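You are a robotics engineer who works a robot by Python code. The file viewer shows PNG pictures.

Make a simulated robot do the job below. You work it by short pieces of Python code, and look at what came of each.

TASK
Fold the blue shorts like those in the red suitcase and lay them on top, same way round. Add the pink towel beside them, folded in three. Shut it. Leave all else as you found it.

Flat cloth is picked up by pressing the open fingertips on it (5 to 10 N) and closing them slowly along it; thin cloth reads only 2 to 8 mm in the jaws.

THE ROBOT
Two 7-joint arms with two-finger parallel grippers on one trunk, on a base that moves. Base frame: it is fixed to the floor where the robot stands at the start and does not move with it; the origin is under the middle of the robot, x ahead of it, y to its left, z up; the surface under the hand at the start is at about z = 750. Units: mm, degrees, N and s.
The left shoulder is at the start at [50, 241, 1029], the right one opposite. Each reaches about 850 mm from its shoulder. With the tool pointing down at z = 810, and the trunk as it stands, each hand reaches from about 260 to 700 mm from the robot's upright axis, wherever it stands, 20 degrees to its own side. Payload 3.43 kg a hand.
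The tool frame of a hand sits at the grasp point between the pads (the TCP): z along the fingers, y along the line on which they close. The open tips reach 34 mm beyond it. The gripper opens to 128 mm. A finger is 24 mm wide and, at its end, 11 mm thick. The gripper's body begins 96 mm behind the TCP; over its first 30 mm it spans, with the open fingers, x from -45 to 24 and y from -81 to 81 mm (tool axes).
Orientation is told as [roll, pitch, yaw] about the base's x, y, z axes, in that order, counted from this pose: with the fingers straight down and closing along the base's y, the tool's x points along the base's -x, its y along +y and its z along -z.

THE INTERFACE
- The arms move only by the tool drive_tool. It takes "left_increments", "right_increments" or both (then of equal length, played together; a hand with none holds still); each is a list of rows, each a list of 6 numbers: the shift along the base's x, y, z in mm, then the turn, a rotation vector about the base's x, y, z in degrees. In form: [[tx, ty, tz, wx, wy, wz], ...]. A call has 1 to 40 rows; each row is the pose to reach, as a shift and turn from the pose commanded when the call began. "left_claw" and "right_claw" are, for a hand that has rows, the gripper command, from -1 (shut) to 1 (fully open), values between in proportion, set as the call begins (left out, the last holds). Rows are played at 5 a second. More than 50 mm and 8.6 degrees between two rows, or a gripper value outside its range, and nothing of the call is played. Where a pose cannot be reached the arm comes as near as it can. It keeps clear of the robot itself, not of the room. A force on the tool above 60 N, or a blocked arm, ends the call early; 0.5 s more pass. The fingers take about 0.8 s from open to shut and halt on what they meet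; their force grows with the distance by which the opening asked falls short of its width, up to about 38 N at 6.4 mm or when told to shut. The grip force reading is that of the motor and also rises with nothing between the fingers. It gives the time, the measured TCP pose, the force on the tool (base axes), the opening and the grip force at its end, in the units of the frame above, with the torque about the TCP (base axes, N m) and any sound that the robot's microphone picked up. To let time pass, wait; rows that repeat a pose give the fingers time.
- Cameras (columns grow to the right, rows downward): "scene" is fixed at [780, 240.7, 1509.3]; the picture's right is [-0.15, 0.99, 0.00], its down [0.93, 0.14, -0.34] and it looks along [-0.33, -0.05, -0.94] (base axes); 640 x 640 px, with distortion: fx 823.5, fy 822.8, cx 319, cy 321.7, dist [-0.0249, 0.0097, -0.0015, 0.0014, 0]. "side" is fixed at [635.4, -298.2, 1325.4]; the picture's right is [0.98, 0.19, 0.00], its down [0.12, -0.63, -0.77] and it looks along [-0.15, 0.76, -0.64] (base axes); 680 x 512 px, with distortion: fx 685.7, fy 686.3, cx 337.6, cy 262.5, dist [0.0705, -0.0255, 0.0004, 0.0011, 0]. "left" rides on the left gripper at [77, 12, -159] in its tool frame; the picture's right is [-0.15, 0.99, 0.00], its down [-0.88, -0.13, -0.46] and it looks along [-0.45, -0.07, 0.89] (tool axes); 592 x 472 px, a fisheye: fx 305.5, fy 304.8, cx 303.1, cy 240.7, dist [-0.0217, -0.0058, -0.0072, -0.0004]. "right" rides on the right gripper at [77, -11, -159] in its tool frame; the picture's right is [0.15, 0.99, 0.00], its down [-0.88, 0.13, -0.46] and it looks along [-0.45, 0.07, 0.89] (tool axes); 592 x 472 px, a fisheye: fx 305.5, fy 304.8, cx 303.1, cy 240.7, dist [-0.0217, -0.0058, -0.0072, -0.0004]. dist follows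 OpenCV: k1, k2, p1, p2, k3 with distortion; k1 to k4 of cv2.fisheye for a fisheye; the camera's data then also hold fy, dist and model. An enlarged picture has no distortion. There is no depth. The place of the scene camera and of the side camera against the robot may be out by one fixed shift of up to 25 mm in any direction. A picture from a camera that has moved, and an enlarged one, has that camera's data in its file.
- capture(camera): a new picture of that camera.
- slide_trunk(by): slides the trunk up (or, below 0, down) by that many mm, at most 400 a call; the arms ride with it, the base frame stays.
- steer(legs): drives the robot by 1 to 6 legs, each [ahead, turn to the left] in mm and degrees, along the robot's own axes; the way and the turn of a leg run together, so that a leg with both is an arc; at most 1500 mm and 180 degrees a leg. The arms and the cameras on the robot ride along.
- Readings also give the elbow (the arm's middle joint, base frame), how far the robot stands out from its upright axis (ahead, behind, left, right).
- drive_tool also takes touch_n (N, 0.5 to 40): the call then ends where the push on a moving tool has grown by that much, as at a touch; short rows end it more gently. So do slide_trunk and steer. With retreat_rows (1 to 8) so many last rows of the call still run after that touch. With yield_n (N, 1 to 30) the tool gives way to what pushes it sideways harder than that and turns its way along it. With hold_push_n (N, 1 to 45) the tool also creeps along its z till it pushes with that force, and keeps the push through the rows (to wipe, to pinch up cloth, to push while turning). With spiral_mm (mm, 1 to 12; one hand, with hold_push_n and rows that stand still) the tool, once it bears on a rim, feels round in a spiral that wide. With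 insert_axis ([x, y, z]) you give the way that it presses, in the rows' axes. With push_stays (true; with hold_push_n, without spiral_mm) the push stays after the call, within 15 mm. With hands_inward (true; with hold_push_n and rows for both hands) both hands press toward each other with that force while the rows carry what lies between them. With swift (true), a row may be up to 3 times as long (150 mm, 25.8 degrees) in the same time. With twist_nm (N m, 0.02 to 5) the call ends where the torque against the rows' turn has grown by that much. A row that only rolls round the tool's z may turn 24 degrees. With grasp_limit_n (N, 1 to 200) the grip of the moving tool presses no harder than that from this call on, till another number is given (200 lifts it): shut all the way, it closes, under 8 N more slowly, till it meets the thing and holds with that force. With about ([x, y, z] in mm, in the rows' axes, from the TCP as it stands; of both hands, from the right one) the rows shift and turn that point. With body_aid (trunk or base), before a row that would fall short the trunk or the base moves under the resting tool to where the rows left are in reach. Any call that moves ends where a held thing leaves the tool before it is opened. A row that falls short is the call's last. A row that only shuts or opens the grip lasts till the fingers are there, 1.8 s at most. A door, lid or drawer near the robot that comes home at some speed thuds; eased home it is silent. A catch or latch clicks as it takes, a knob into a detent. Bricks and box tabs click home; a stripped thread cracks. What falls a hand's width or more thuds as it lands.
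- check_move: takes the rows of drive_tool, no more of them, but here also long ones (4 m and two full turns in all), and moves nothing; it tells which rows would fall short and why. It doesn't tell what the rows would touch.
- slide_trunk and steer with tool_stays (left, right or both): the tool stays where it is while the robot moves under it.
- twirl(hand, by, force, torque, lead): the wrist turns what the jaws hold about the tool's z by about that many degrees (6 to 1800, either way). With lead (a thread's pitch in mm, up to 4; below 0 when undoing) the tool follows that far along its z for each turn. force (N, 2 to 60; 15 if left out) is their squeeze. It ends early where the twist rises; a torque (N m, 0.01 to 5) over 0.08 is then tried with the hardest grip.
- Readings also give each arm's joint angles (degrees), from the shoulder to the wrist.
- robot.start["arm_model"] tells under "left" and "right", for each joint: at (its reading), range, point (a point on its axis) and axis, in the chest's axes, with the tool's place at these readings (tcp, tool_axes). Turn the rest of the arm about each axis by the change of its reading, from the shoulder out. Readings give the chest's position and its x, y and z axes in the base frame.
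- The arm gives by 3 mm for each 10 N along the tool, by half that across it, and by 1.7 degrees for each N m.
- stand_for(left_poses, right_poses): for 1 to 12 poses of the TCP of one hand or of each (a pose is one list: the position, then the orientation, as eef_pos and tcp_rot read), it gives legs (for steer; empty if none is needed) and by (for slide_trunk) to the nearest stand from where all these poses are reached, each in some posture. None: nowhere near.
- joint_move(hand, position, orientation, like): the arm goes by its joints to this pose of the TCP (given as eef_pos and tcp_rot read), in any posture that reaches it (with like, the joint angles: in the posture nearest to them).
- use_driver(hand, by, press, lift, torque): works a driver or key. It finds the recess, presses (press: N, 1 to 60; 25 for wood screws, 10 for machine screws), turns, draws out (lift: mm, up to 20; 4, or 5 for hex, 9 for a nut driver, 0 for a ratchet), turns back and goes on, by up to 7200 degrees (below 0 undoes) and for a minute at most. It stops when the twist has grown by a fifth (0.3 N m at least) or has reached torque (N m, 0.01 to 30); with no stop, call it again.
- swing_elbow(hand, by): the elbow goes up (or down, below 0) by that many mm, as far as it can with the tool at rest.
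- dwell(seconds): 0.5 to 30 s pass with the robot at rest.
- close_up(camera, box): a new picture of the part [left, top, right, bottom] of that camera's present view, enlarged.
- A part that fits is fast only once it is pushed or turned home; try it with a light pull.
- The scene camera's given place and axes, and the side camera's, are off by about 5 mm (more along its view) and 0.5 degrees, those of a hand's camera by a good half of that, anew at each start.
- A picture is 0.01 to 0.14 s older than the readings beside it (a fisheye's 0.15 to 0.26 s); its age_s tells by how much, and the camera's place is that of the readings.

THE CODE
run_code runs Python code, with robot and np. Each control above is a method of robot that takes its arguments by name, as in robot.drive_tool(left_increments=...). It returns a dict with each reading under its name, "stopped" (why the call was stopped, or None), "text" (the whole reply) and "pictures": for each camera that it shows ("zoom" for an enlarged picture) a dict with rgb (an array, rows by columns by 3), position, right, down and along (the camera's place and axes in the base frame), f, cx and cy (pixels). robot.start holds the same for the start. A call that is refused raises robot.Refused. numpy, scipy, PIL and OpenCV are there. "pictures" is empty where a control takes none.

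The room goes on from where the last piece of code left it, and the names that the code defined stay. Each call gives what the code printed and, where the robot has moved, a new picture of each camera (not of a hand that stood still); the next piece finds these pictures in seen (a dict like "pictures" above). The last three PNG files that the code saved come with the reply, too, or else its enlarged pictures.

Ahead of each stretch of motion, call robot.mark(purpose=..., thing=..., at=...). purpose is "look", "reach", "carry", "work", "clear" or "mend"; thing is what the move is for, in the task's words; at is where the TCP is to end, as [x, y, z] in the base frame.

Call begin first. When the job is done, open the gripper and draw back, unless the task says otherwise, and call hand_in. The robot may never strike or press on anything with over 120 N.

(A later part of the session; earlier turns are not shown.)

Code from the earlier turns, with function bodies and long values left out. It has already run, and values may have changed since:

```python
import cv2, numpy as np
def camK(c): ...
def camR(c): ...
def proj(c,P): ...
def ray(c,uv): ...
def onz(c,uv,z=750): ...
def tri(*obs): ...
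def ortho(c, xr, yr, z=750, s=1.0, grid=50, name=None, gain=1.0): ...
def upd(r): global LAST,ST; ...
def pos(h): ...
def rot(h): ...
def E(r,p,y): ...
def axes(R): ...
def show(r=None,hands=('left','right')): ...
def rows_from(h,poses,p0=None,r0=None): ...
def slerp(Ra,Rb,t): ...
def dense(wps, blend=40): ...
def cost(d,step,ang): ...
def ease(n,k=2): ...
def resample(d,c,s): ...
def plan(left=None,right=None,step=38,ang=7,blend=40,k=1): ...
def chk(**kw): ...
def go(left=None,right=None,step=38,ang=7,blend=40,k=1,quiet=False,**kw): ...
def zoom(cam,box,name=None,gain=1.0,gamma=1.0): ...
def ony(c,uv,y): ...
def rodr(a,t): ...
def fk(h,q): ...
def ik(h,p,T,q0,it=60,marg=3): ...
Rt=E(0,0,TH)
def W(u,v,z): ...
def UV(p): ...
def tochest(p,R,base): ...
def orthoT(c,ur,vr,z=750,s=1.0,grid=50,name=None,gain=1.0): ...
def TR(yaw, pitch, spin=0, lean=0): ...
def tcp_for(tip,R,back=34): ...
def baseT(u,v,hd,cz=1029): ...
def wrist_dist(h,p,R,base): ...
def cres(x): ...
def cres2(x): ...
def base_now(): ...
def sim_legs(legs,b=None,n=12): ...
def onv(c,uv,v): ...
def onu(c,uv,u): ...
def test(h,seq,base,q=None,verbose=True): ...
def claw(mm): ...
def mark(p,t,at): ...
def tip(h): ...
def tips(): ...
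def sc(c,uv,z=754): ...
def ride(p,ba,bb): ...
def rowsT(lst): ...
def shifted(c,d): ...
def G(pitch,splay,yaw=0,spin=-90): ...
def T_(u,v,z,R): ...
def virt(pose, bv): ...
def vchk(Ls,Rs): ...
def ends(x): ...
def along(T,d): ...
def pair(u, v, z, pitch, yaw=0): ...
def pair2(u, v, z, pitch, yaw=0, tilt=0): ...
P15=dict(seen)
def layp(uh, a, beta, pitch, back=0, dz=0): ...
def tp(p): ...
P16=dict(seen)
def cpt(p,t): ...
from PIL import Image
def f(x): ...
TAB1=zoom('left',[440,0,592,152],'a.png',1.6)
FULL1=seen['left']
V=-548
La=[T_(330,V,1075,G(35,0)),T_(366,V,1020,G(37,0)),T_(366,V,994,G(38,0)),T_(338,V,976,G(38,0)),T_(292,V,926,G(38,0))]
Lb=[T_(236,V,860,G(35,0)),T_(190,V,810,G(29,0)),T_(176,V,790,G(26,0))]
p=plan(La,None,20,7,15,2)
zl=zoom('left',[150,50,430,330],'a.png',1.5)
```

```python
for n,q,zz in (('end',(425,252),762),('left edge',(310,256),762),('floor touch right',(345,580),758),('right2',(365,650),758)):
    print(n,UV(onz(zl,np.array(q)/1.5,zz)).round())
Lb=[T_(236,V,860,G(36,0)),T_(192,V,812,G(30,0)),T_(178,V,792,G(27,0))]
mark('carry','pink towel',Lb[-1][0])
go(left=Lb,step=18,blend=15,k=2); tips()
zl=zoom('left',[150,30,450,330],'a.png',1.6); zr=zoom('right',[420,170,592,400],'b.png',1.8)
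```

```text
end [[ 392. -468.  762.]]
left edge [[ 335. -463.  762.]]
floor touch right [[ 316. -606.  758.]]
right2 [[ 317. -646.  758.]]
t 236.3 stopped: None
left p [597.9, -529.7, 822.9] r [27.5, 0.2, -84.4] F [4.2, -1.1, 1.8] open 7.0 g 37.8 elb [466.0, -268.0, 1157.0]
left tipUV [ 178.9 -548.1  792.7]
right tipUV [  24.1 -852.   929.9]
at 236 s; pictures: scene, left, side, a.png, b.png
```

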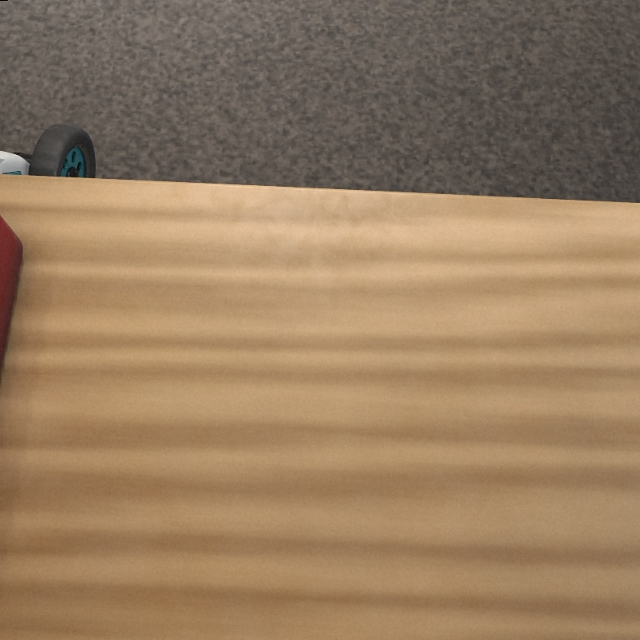

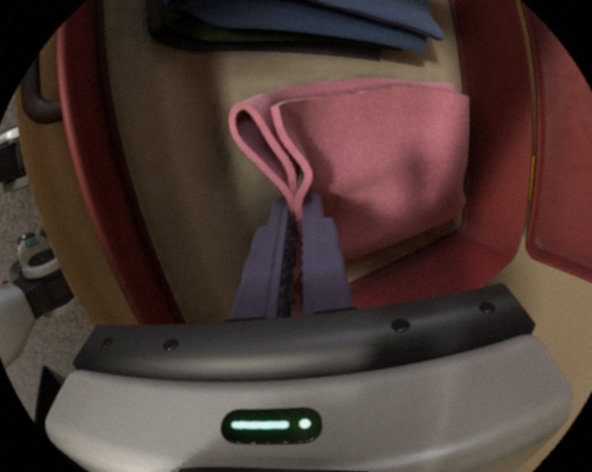

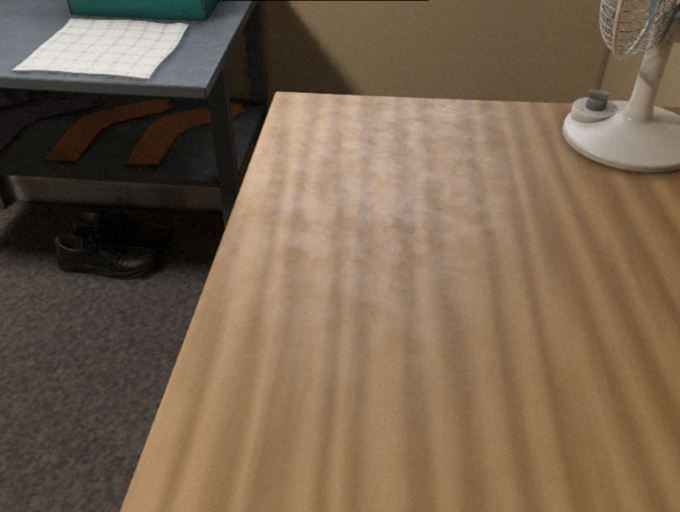

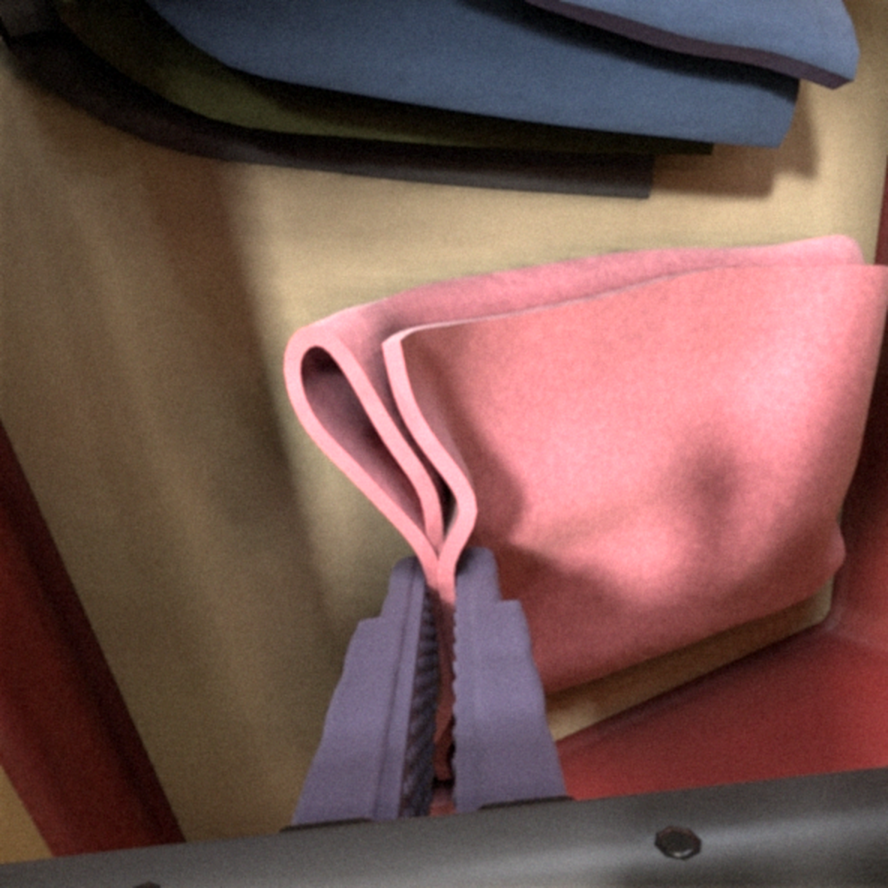

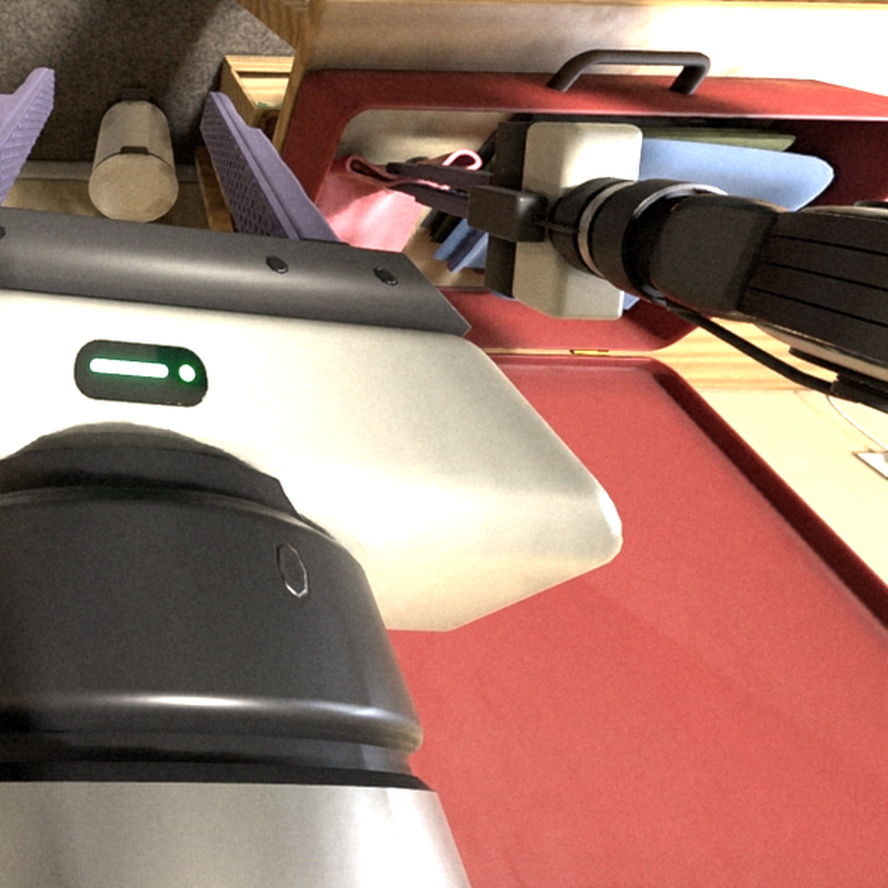

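```python
P=T_(160,V,783,G(25,0))
mark('carry','pink towel',P[0])
go(left=[P],step=10,k=1); 
Lc=[along(P,-6),along(P,-45),T_(170,V+10,920,G(22,0)),T_(230,V+30,1000,G(20,0))]
mark('clear','pink towel',Lc[-1][0])
p=plan(Lc,None,30,7,20,1); p['left_increments']=[[0]*6]*2+p['left_increments']
r=upd(robot.drive_tool(**p,left_claw=claw(30))); show(r,['left']); tips()
zl=zoom('left',[60,20,400,330],'a.png',1.6); zr=zoom('right',[420,170,592,400],'b.png',1.8)
```

```text
t 237.5 stopped: None
left p [580.8, -531.6, 813.2] r [24.7, 0.0, -84.3] F [4.2, -2.3, 2.0] open 7.0 g 37.9 elb [467.0, -268.0, 1151.0]
t 240.9 stopped: None
left p [649.7, -493.3, 1032.3] r [20.3, -0.2, -84.7] F [0.8, -2.9, 0.8] open 30.2 g 0.0 elb [430.0, -234.0, 1227.0]
left tipUV [ 230.1 -517.2 1000.4]
right tipUV [  24.2 -851.9  930. ]
at 241 s; pictures: scene, left, side, a.png, b.png
```

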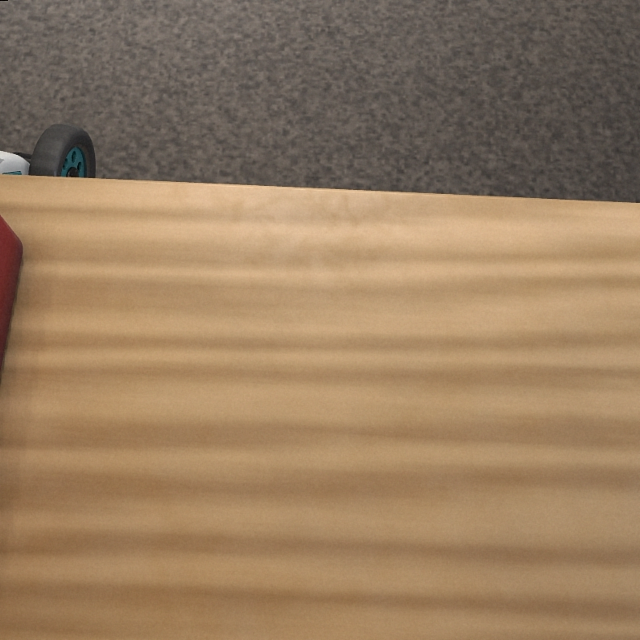

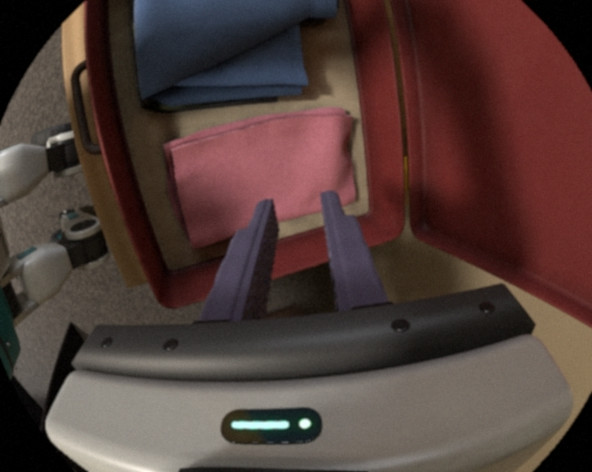

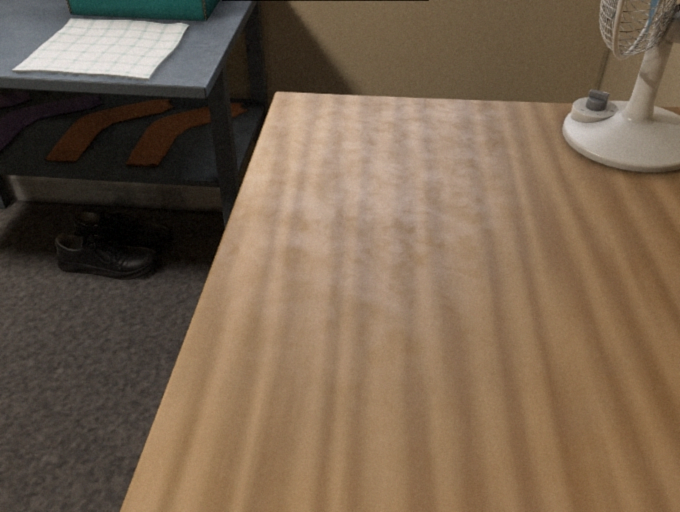

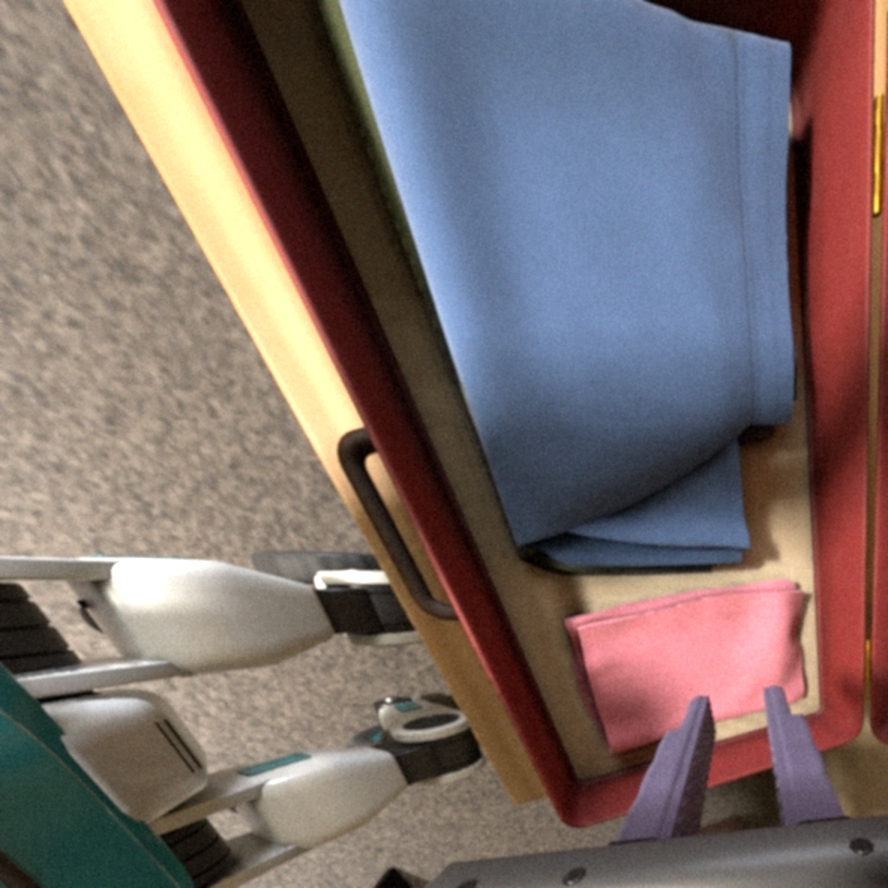

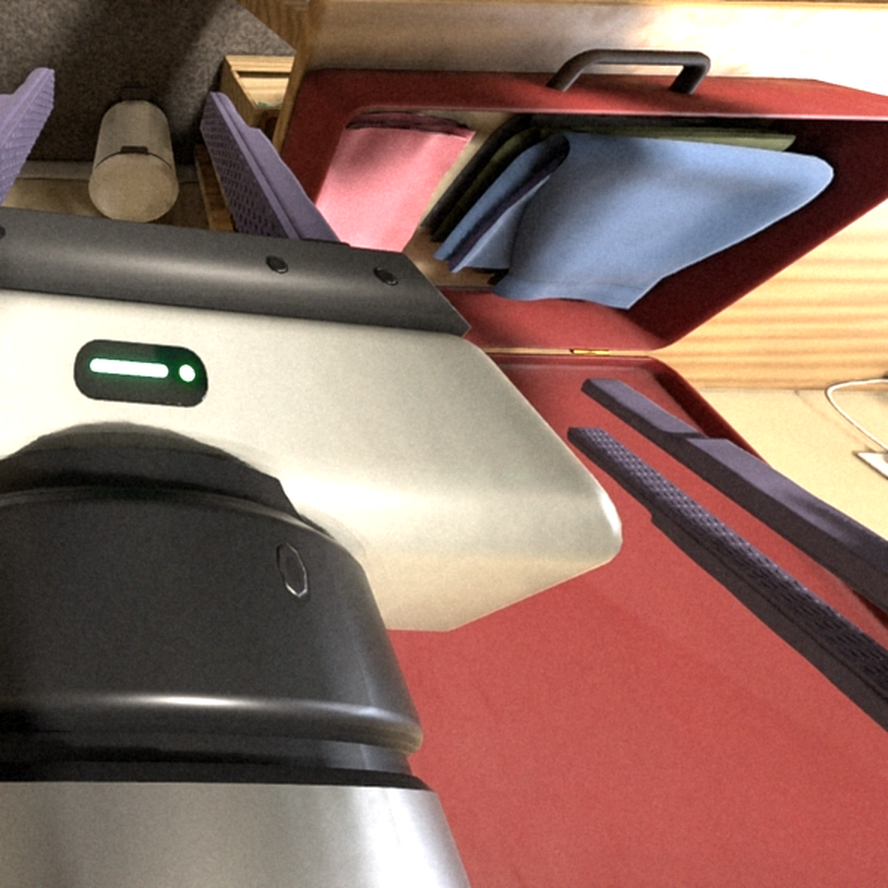

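```python
zl=zoom('left',[150,85,380,270],'a.png',1.6)
orthoT(seen['left'],(40,460),(-700,-280),762,2.0,50,'b.png',1.5)
zr=zoom('right',[440,200,540,290],'c.png',1.8)
```

```text
at 241 s; pictures: a.png, b.png, c.png
```

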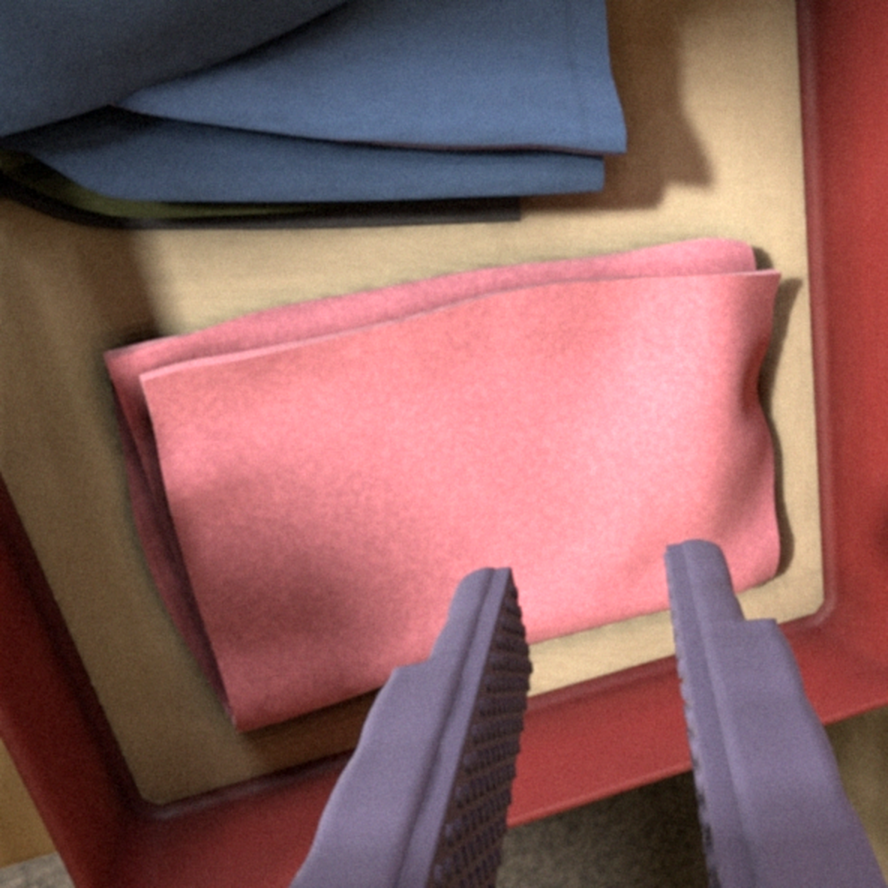

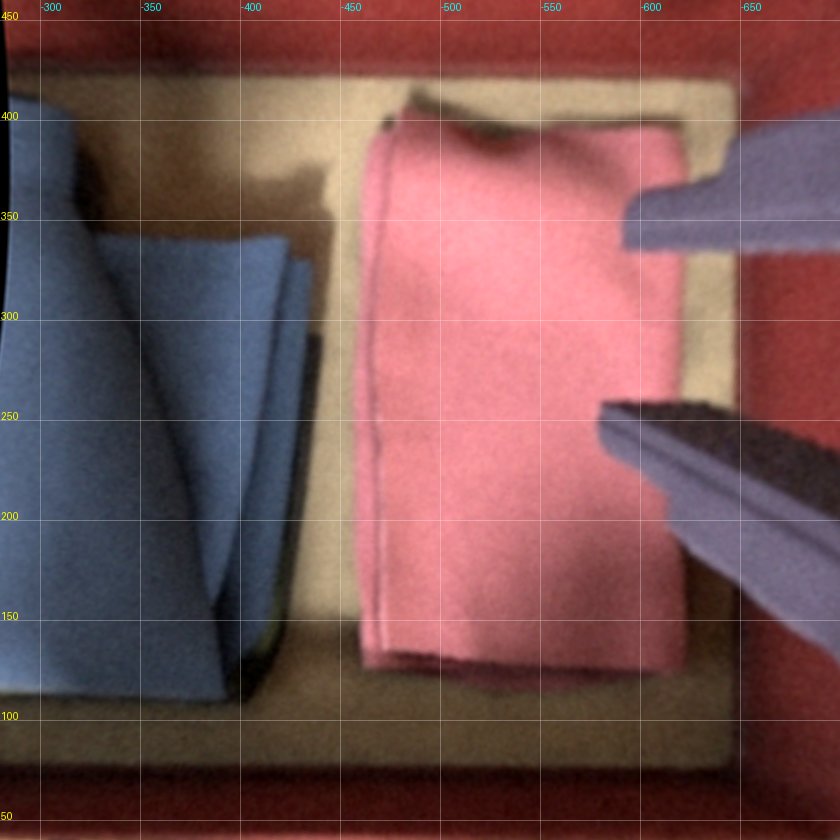

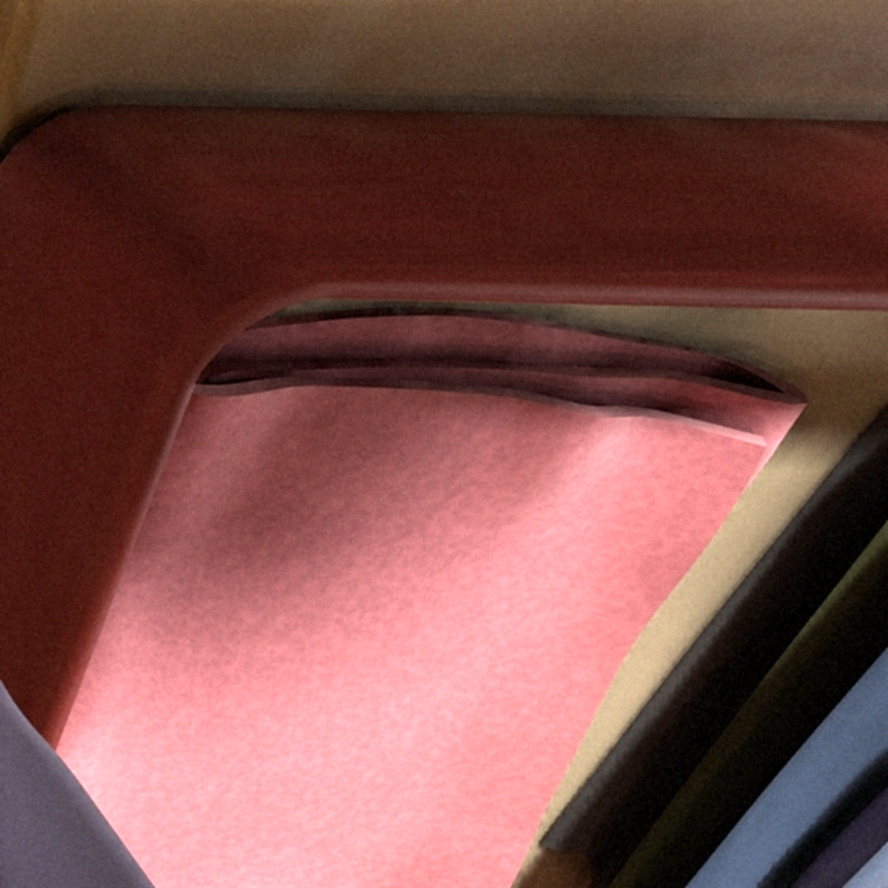

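```python
cL=seen['left']; cR=robot.capture(camera='right')['pictures']['right']
for q in ((510,-390,1215),(494,-660,1200),(494,-120,1200)):
    print(proj(cL,W(*q)),proj(cR,W(*q)))
T2=zoom('left',[430,0,592,200],'a.png',1.6)
T3=zoom('right',[480,330,592,472],'b.png',1.6)
print(proj(T2,W(510,-390,1215))*1.5,proj(T3,W(510,-390,1215))*1.5)
print(UV(cL['position']),UV(TAB1['position']),UV(cR['position']))
```

```text
[[-10000. -10000.]] [[529.7 516.8]]
[[614.5 341.7]] [[415.  562.8]]
[[-10000. -10000.]] [[597.3 458.1]]
[[4150.2 -761.1]] [[ 876.7 1108.8]]
[ 175.2 -439.5 1184.8] [ 220.3 -453.8 1292.8] [ -66.5 -850.8 1117.5]
at 241 s; pictures: a.png, b.png
```

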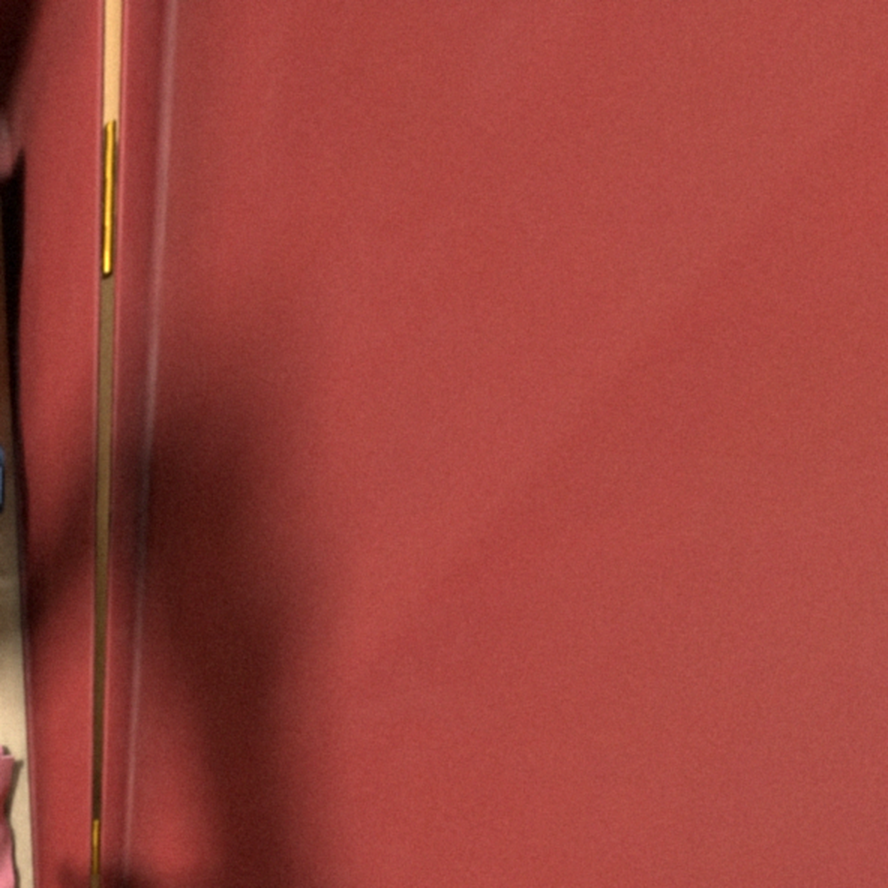

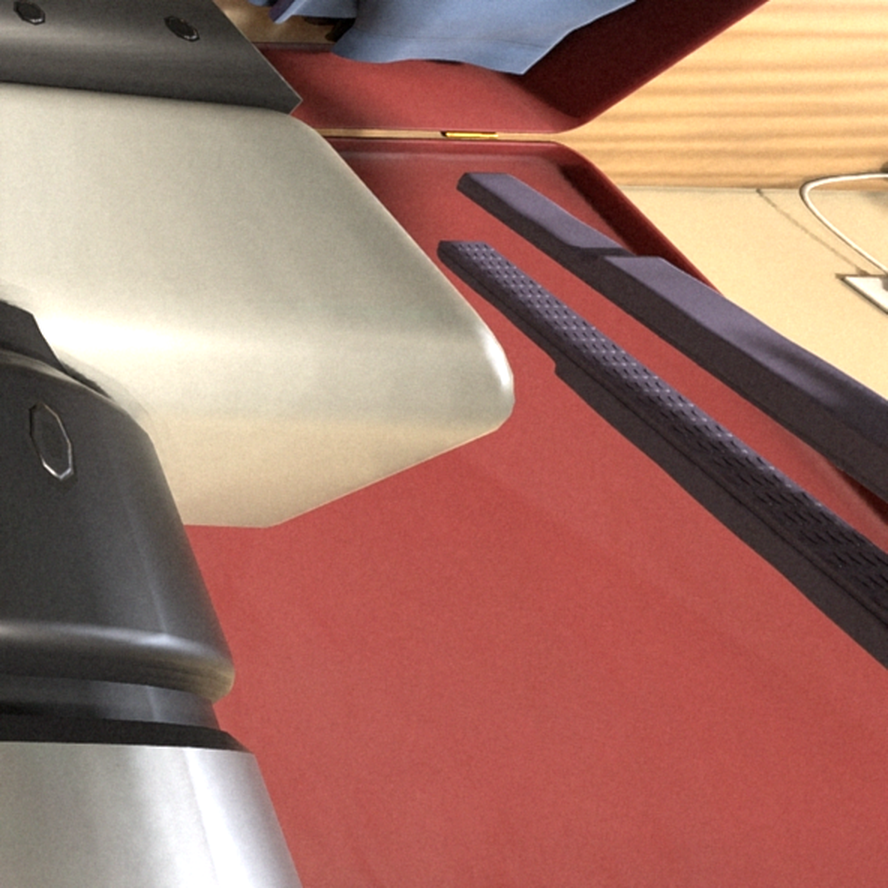

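```python
found=[]
def walk(n,o,d=0):
    if isinstance(o,dict):
        if 'rgb' in o and 'position' in o:
            try:
                q=proj(o,W(510,-390,1215))[0]; h,w=o['rgb'].shape[:2]
                if 0<q[0]<w and 0<q[1]<h: found.append((n,o,q))
            except Exception as e: pass
        elif d<3:
            for k,v in o.items(): walk(n+'.'+str(k),v,d+1)
    elif isinstance(o,(list,tuple)) and d<3 and len(o)<30:
        for i,v in enumerate(o): walk(n+'[%d]'%i,v,d+1)
for n,o in list(globals().items()):
    if not n.startswith('_') and n not in('found',): walk(n,o)
walk('start',robot.start)
for n,o,q in found: print(n,UV(o['position']).round(),q.round(),o['rgb'].shape,round(o['f']))
for uu in (496,505,520):
    print(uu,[UV(onu(TAB1,np.array(q)/1.5,uu)).round().tolist() for q in ((586,88),(487,430),(390,468),(457,170))])
```

```text
P6.left [ 412.  187. 1026.] [ 45. 437.] (472, 592, 3) 306
P12.right [-255.   75.  824.] [476. 379.] (472, 592, 3) 306
P12.left [-211.  336.  832.] [500. 265.] (472, 592, 3) 306
zc [-211.  336.  832.] [  0. 116.] (592, 592, 3) 577
P13.right [-143.  193. 1447.] [357. 341.] (472, 592, 3) 306
P13.left [ -43.  410. 1445.] [394. 232.] (472, 592, 3) 306
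P14.right [-147.  175. 1466.] [373. 352.] (472, 592, 3) 306
P14.left [ -49.  391. 1500.] [409. 240.] (472, 592, 3) 306
P15.right [ 157. -339. 1465.] [289. 227.] (472, 592, 3) 306
P15.left [ 221. -111. 1500.] [311. 218.] (472, 592, 3) 306
P16.right [  75. -330. 1326.] [546. 251.] (472, 592, 3) 306
P16.left [ 137.  -99. 1324.] [543. 229.] (472, 592, 3) 306
TAB1 [ 220. -454. 1293.] [278. 232.] (592, 592, 3) 325
496 [[[78.0, -374.0, 1238.0]], [[73.0, -427.0, 1238.0]], [[73.0, -426.0, 1219.0]], [[78.0, -373.0, 1219.0]]]
505 [[[87.0, -372.0, 1236.0]], [[82.0, -427.0, 1236.0]], [[82.0, -426.0, 1217.0]], [[87.0, -371.0, 1216.0]]]
520 [[[102.0, -369.0, 1233.0]], [[97.0, -426.0, 1233.0]], [[97.0, -425.0, 1213.0]], [[103.0, -368.0, 1212.0]]]
at 241 s; pictures: none, as the robot has not moved
```

```python
for uu in (496,505,520):
    print(uu,[onu(TAB1,np.array(q)/1.5,uu).round().tolist() for q in ((586,88),(487,430),(390,468),(457,170))])
def crop(c,cx,cy,r=45,k=10,g=1.5):
    im=Image.fromarray(np.clip(c['rgb']*g,0,255).astype(np.uint8)).crop((cx-r,cy-r,cx+r,cy+r)); return im.resize((2*r*k,2*r*k),Image.BICUBIC)
im=Image.new('RGB',(1200,1200))
for i,(c,x,y) in enumerate(((P15['right'],289,227),(P15['left'],311,218),(P16['right'],542,251),(P16['left'],542,229))):
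    im.paste(crop(c,x,y,50,6),((i%2)*600,(i//2)*600))
im.save('a.png')
```

```text
496 [[[496.0, -365.0, 1238.0]], [[496.0, -418.0, 1238.0]], [[496.0, -417.0, 1219.0]], [[496.0, -364.0, 1219.0]]]
505 [[[505.0, -362.0, 1236.0]], [[505.0, -417.0, 1236.0]], [[505.0, -416.0, 1217.0]], [[505.0, -361.0, 1216.0]]]
520 [[[520.0, -357.0, 1233.0]], [[520.0, -415.0, 1233.0]], [[520.0, -414.0, 1213.0]], [[520.0, -356.0, 1212.0]]]
at 241 s; pictures: a.png
```

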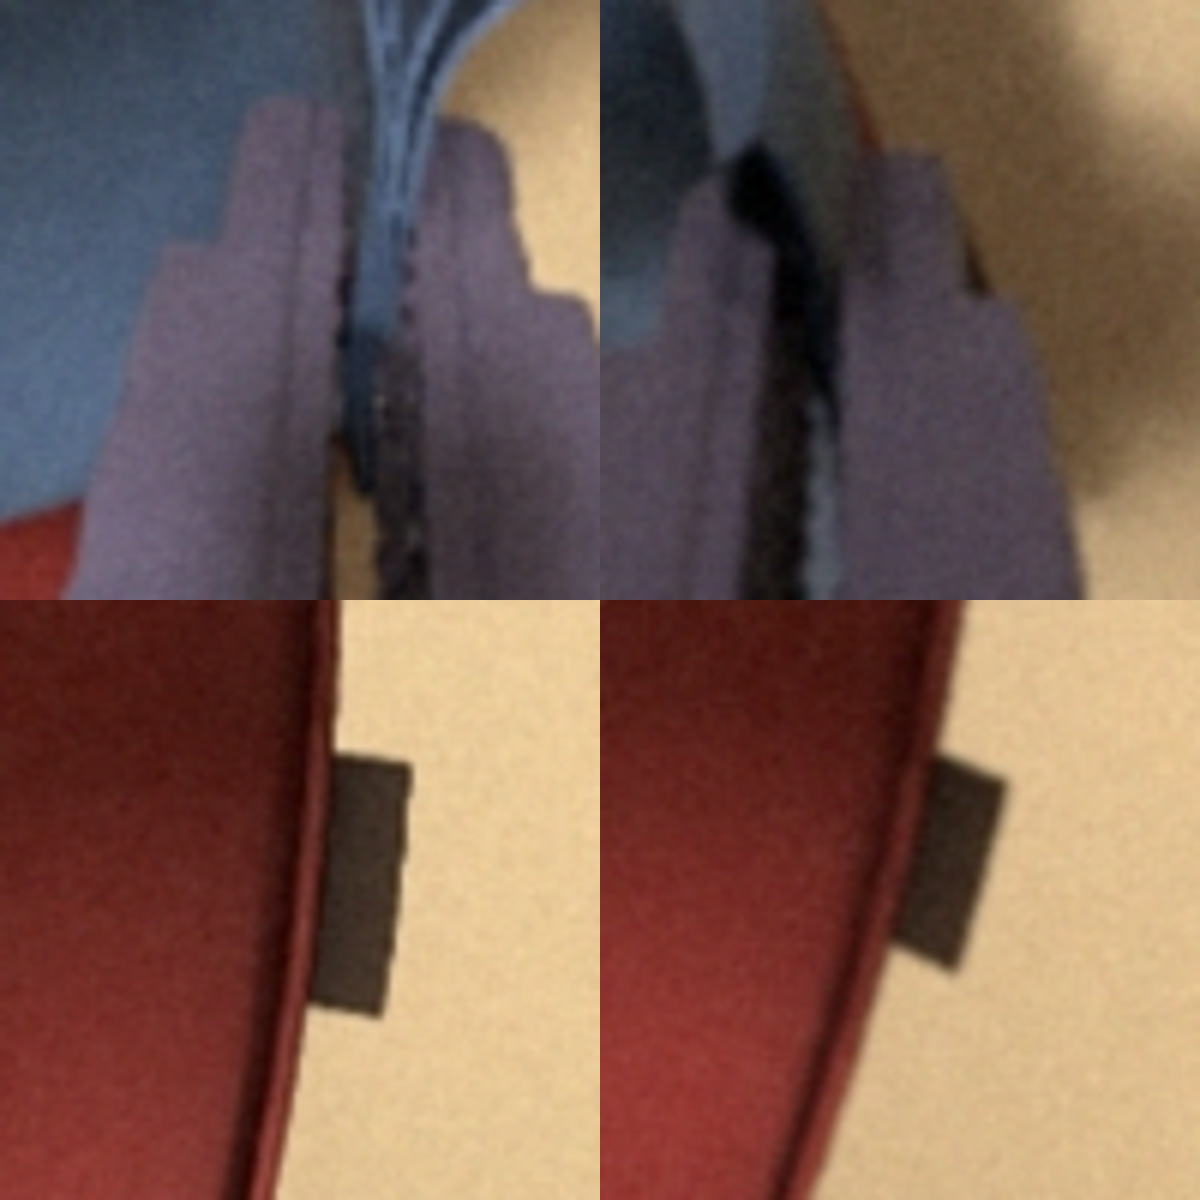

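```python
def pr(q): return (492+q[0]/6-.5,201+(q[1]-600)/6-.5)
def pl(q): return (492+(q[0]-600)/6-.5,179+(q[1]-600)/6-.5)
C={}
for n,a,r_,l_ in (('top-left',(587,87),(413,764),(1008,781)),('top-right',(487,432),(382,1018),(956,972)),('base-right',(388,470),(308,1002),(890,942)),('base-left',(458,168),(333,752),(937,753))):
    p,res=tri((TAB1,np.array(a)/1.5),(P16['right'],pr(r_)),(P16['left'],pl(l_))); C[n]=UV(p); print(n,UV(p).round(1),res.round(1))
# hinge (left brass one): T2, T3 and the earlier zoom
p,res=tri((T2,np.array((109,198))/1.5),(T3,np.array((470,135))/1.5)); print('hinge',UV(p).round(1),res.round(1))
Image.fromarray(np.clip(P16['right']['rgb']*1.3,0,255).astype(np.uint8)).resize((1184,944),Image.BICUBIC).save('a.png')
Image.fromarray(np.clip(P16['left']['rgb']*1.3,0,255).astype(np.uint8)).resize((1184,944),Image.BICUBIC).save('b.png')
Image.fromarray(np.clip(FULL1['rgb']*1.3,0,255).astype(np.uint8)).resize((1184,944),Image.BICUBIC).save('c.png')
```

```text
top-left [ 528.1 -355.6 1231. ] [1.1 1.4 1.1]
top-right [ 526.6 -415.1 1231. ] [1.4 1.3 0.9]
base-right [ 522.3 -414.4 1210.4] [1.3 0.9 0.9]
base-left [ 523.3 -355.3 1210.3] [1.2 1.3 0.6]
hinge [ 447.  -196.9  842.7] [1.2 1.2]
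at 241 s; pictures: a.png, b.png, c.png
```

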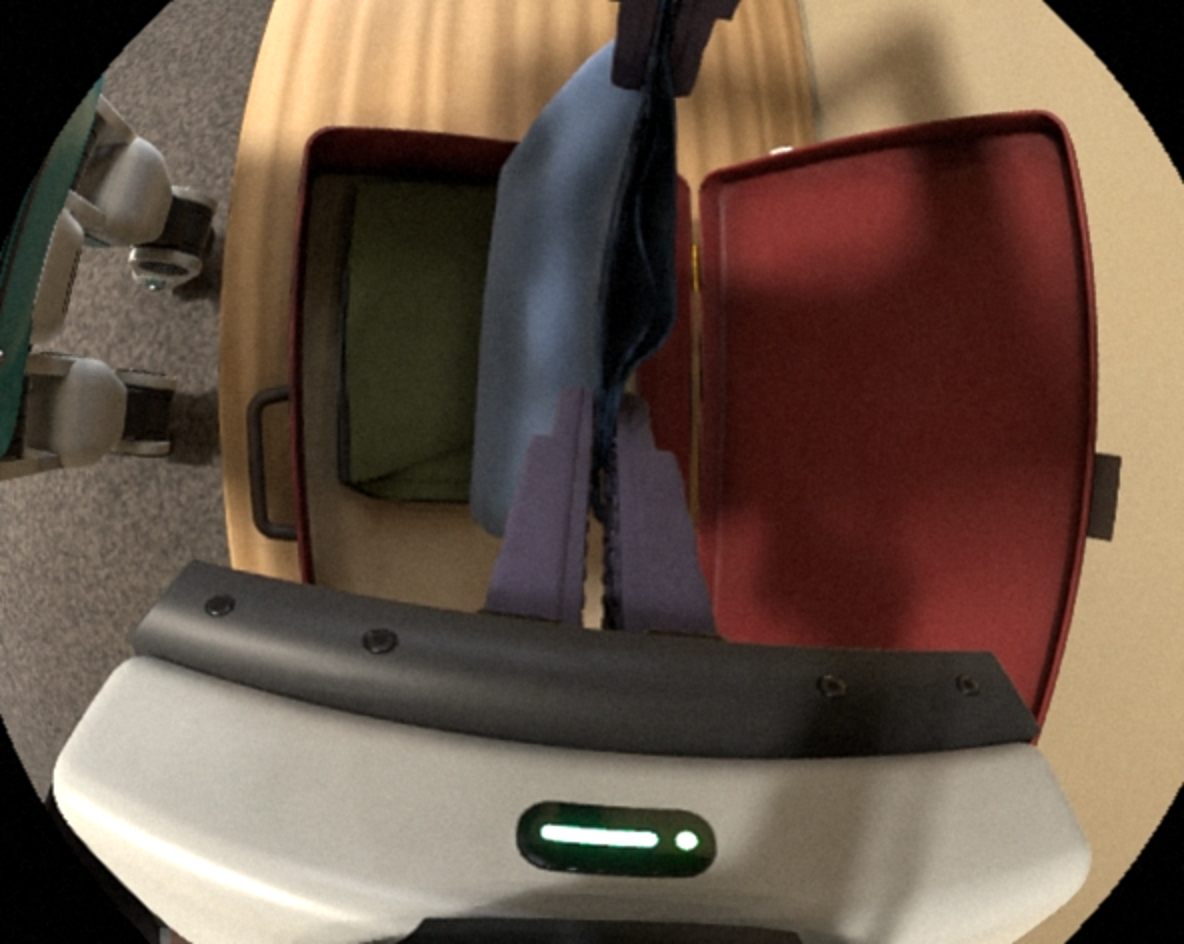

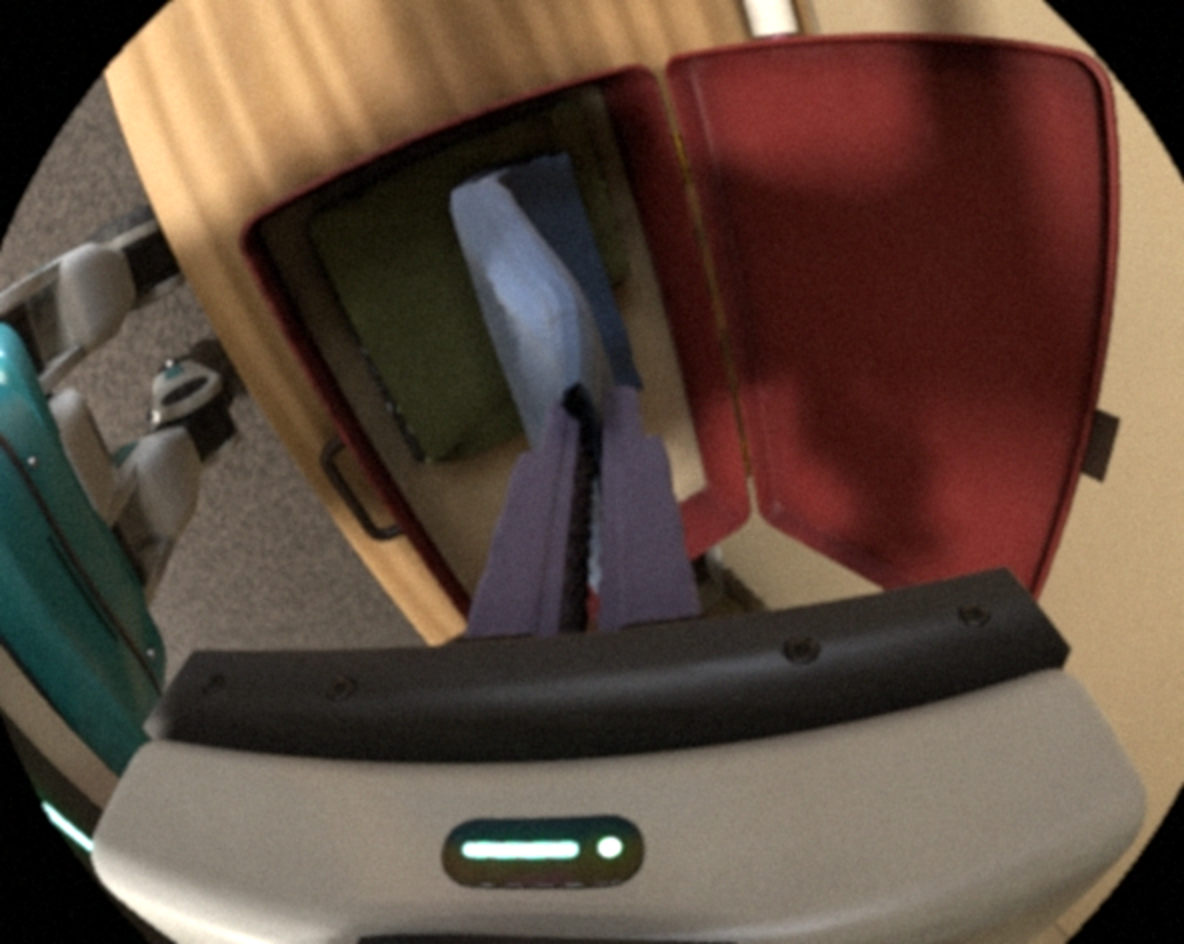

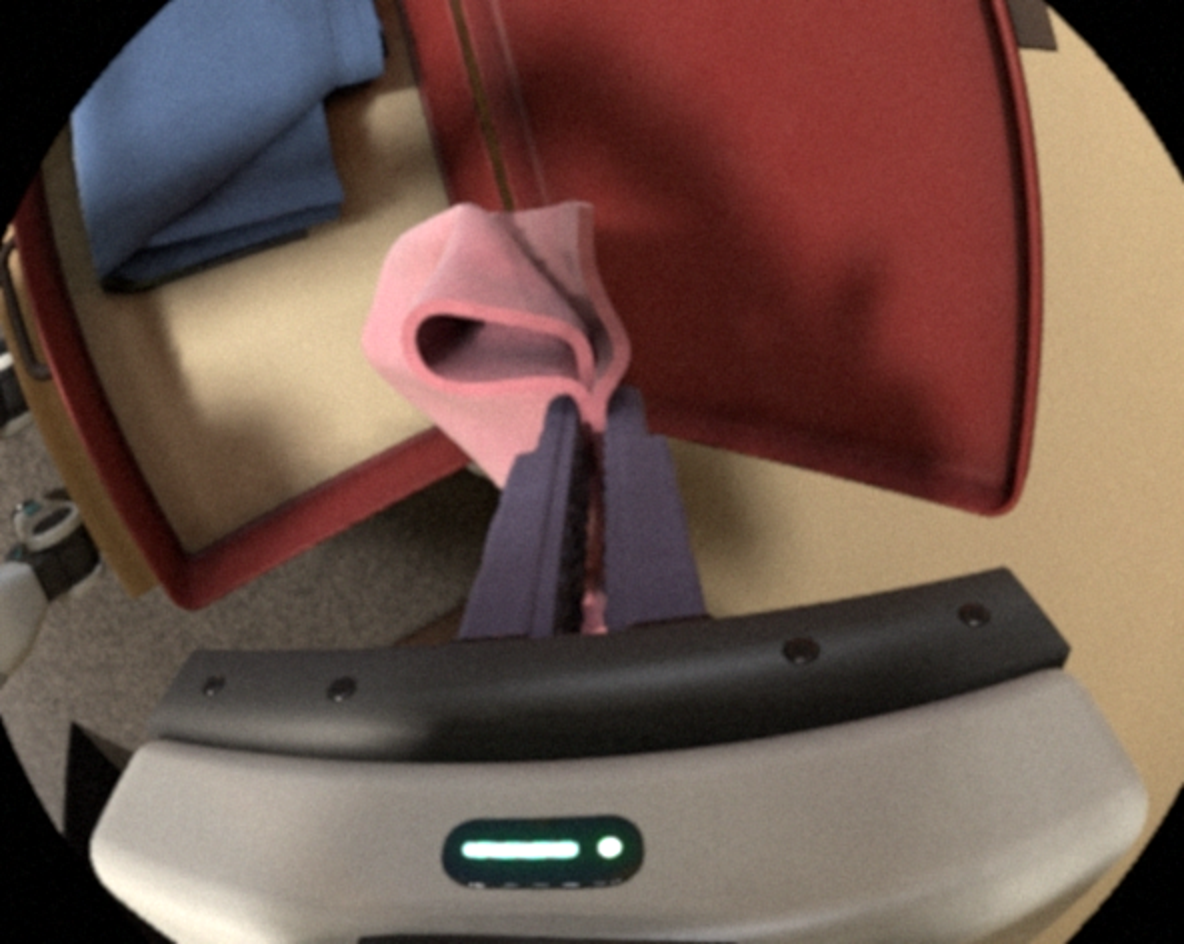

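```python
def ray2(c,q):
    d=Rt.inv().apply(ray(c,q))[0]; o=UV(c['position']); return o,d
def line_tri(obs):
    A=[];B=[]
    for c,q in obs:
        o,d=ray2(c,q); n=np.array([-d[2],d[0]]); n/=np.linalg.norm(n); A.append(n); B.append(n@o[[0,2]])
    A=np.array(A);B=np.array(B); x=np.linalg.lstsq(A,B,rcond=None)[0]; return x.round(1),(A@x-B).round(1)
h2=lambda q:np.array(q)/2-.25
cL=seen['left']
obs=[(T2,np.array((109,198))/1.5),(T2,np.array((96,850))/1.5),(T3,np.array((470,135))/1.5),(P16['right'],h2((697,265))),(P16['left'],h2((680,150))),(P16['left'],h2((742,440))),(FULL1,h2((480,95)))]
print(line_tri(obs))
HL=zoom('left',[370,120,450,260],'a.png',1.7)
HR=zoom('right',[520,320,592,400],'b.png',1.7)
im=Image.new('RGB',(1200,1200))
for i,(c,x,y) in enumerate(((P16['right'],520,75),(P16['left'],540,40),(FULL1,495,245),(P16['right'],348,110))):
    im.paste(crop(c,x,y,30,10),((i%2)*600,(i//2)*600))
im.save('c.png')
```

```text
(array([435.6, 850.8]), array([-3. , -0.7,  1. , -0.6, -0.2,  3.1,  0.4]))
at 241 s; pictures: a.png, b.png, c.png
```

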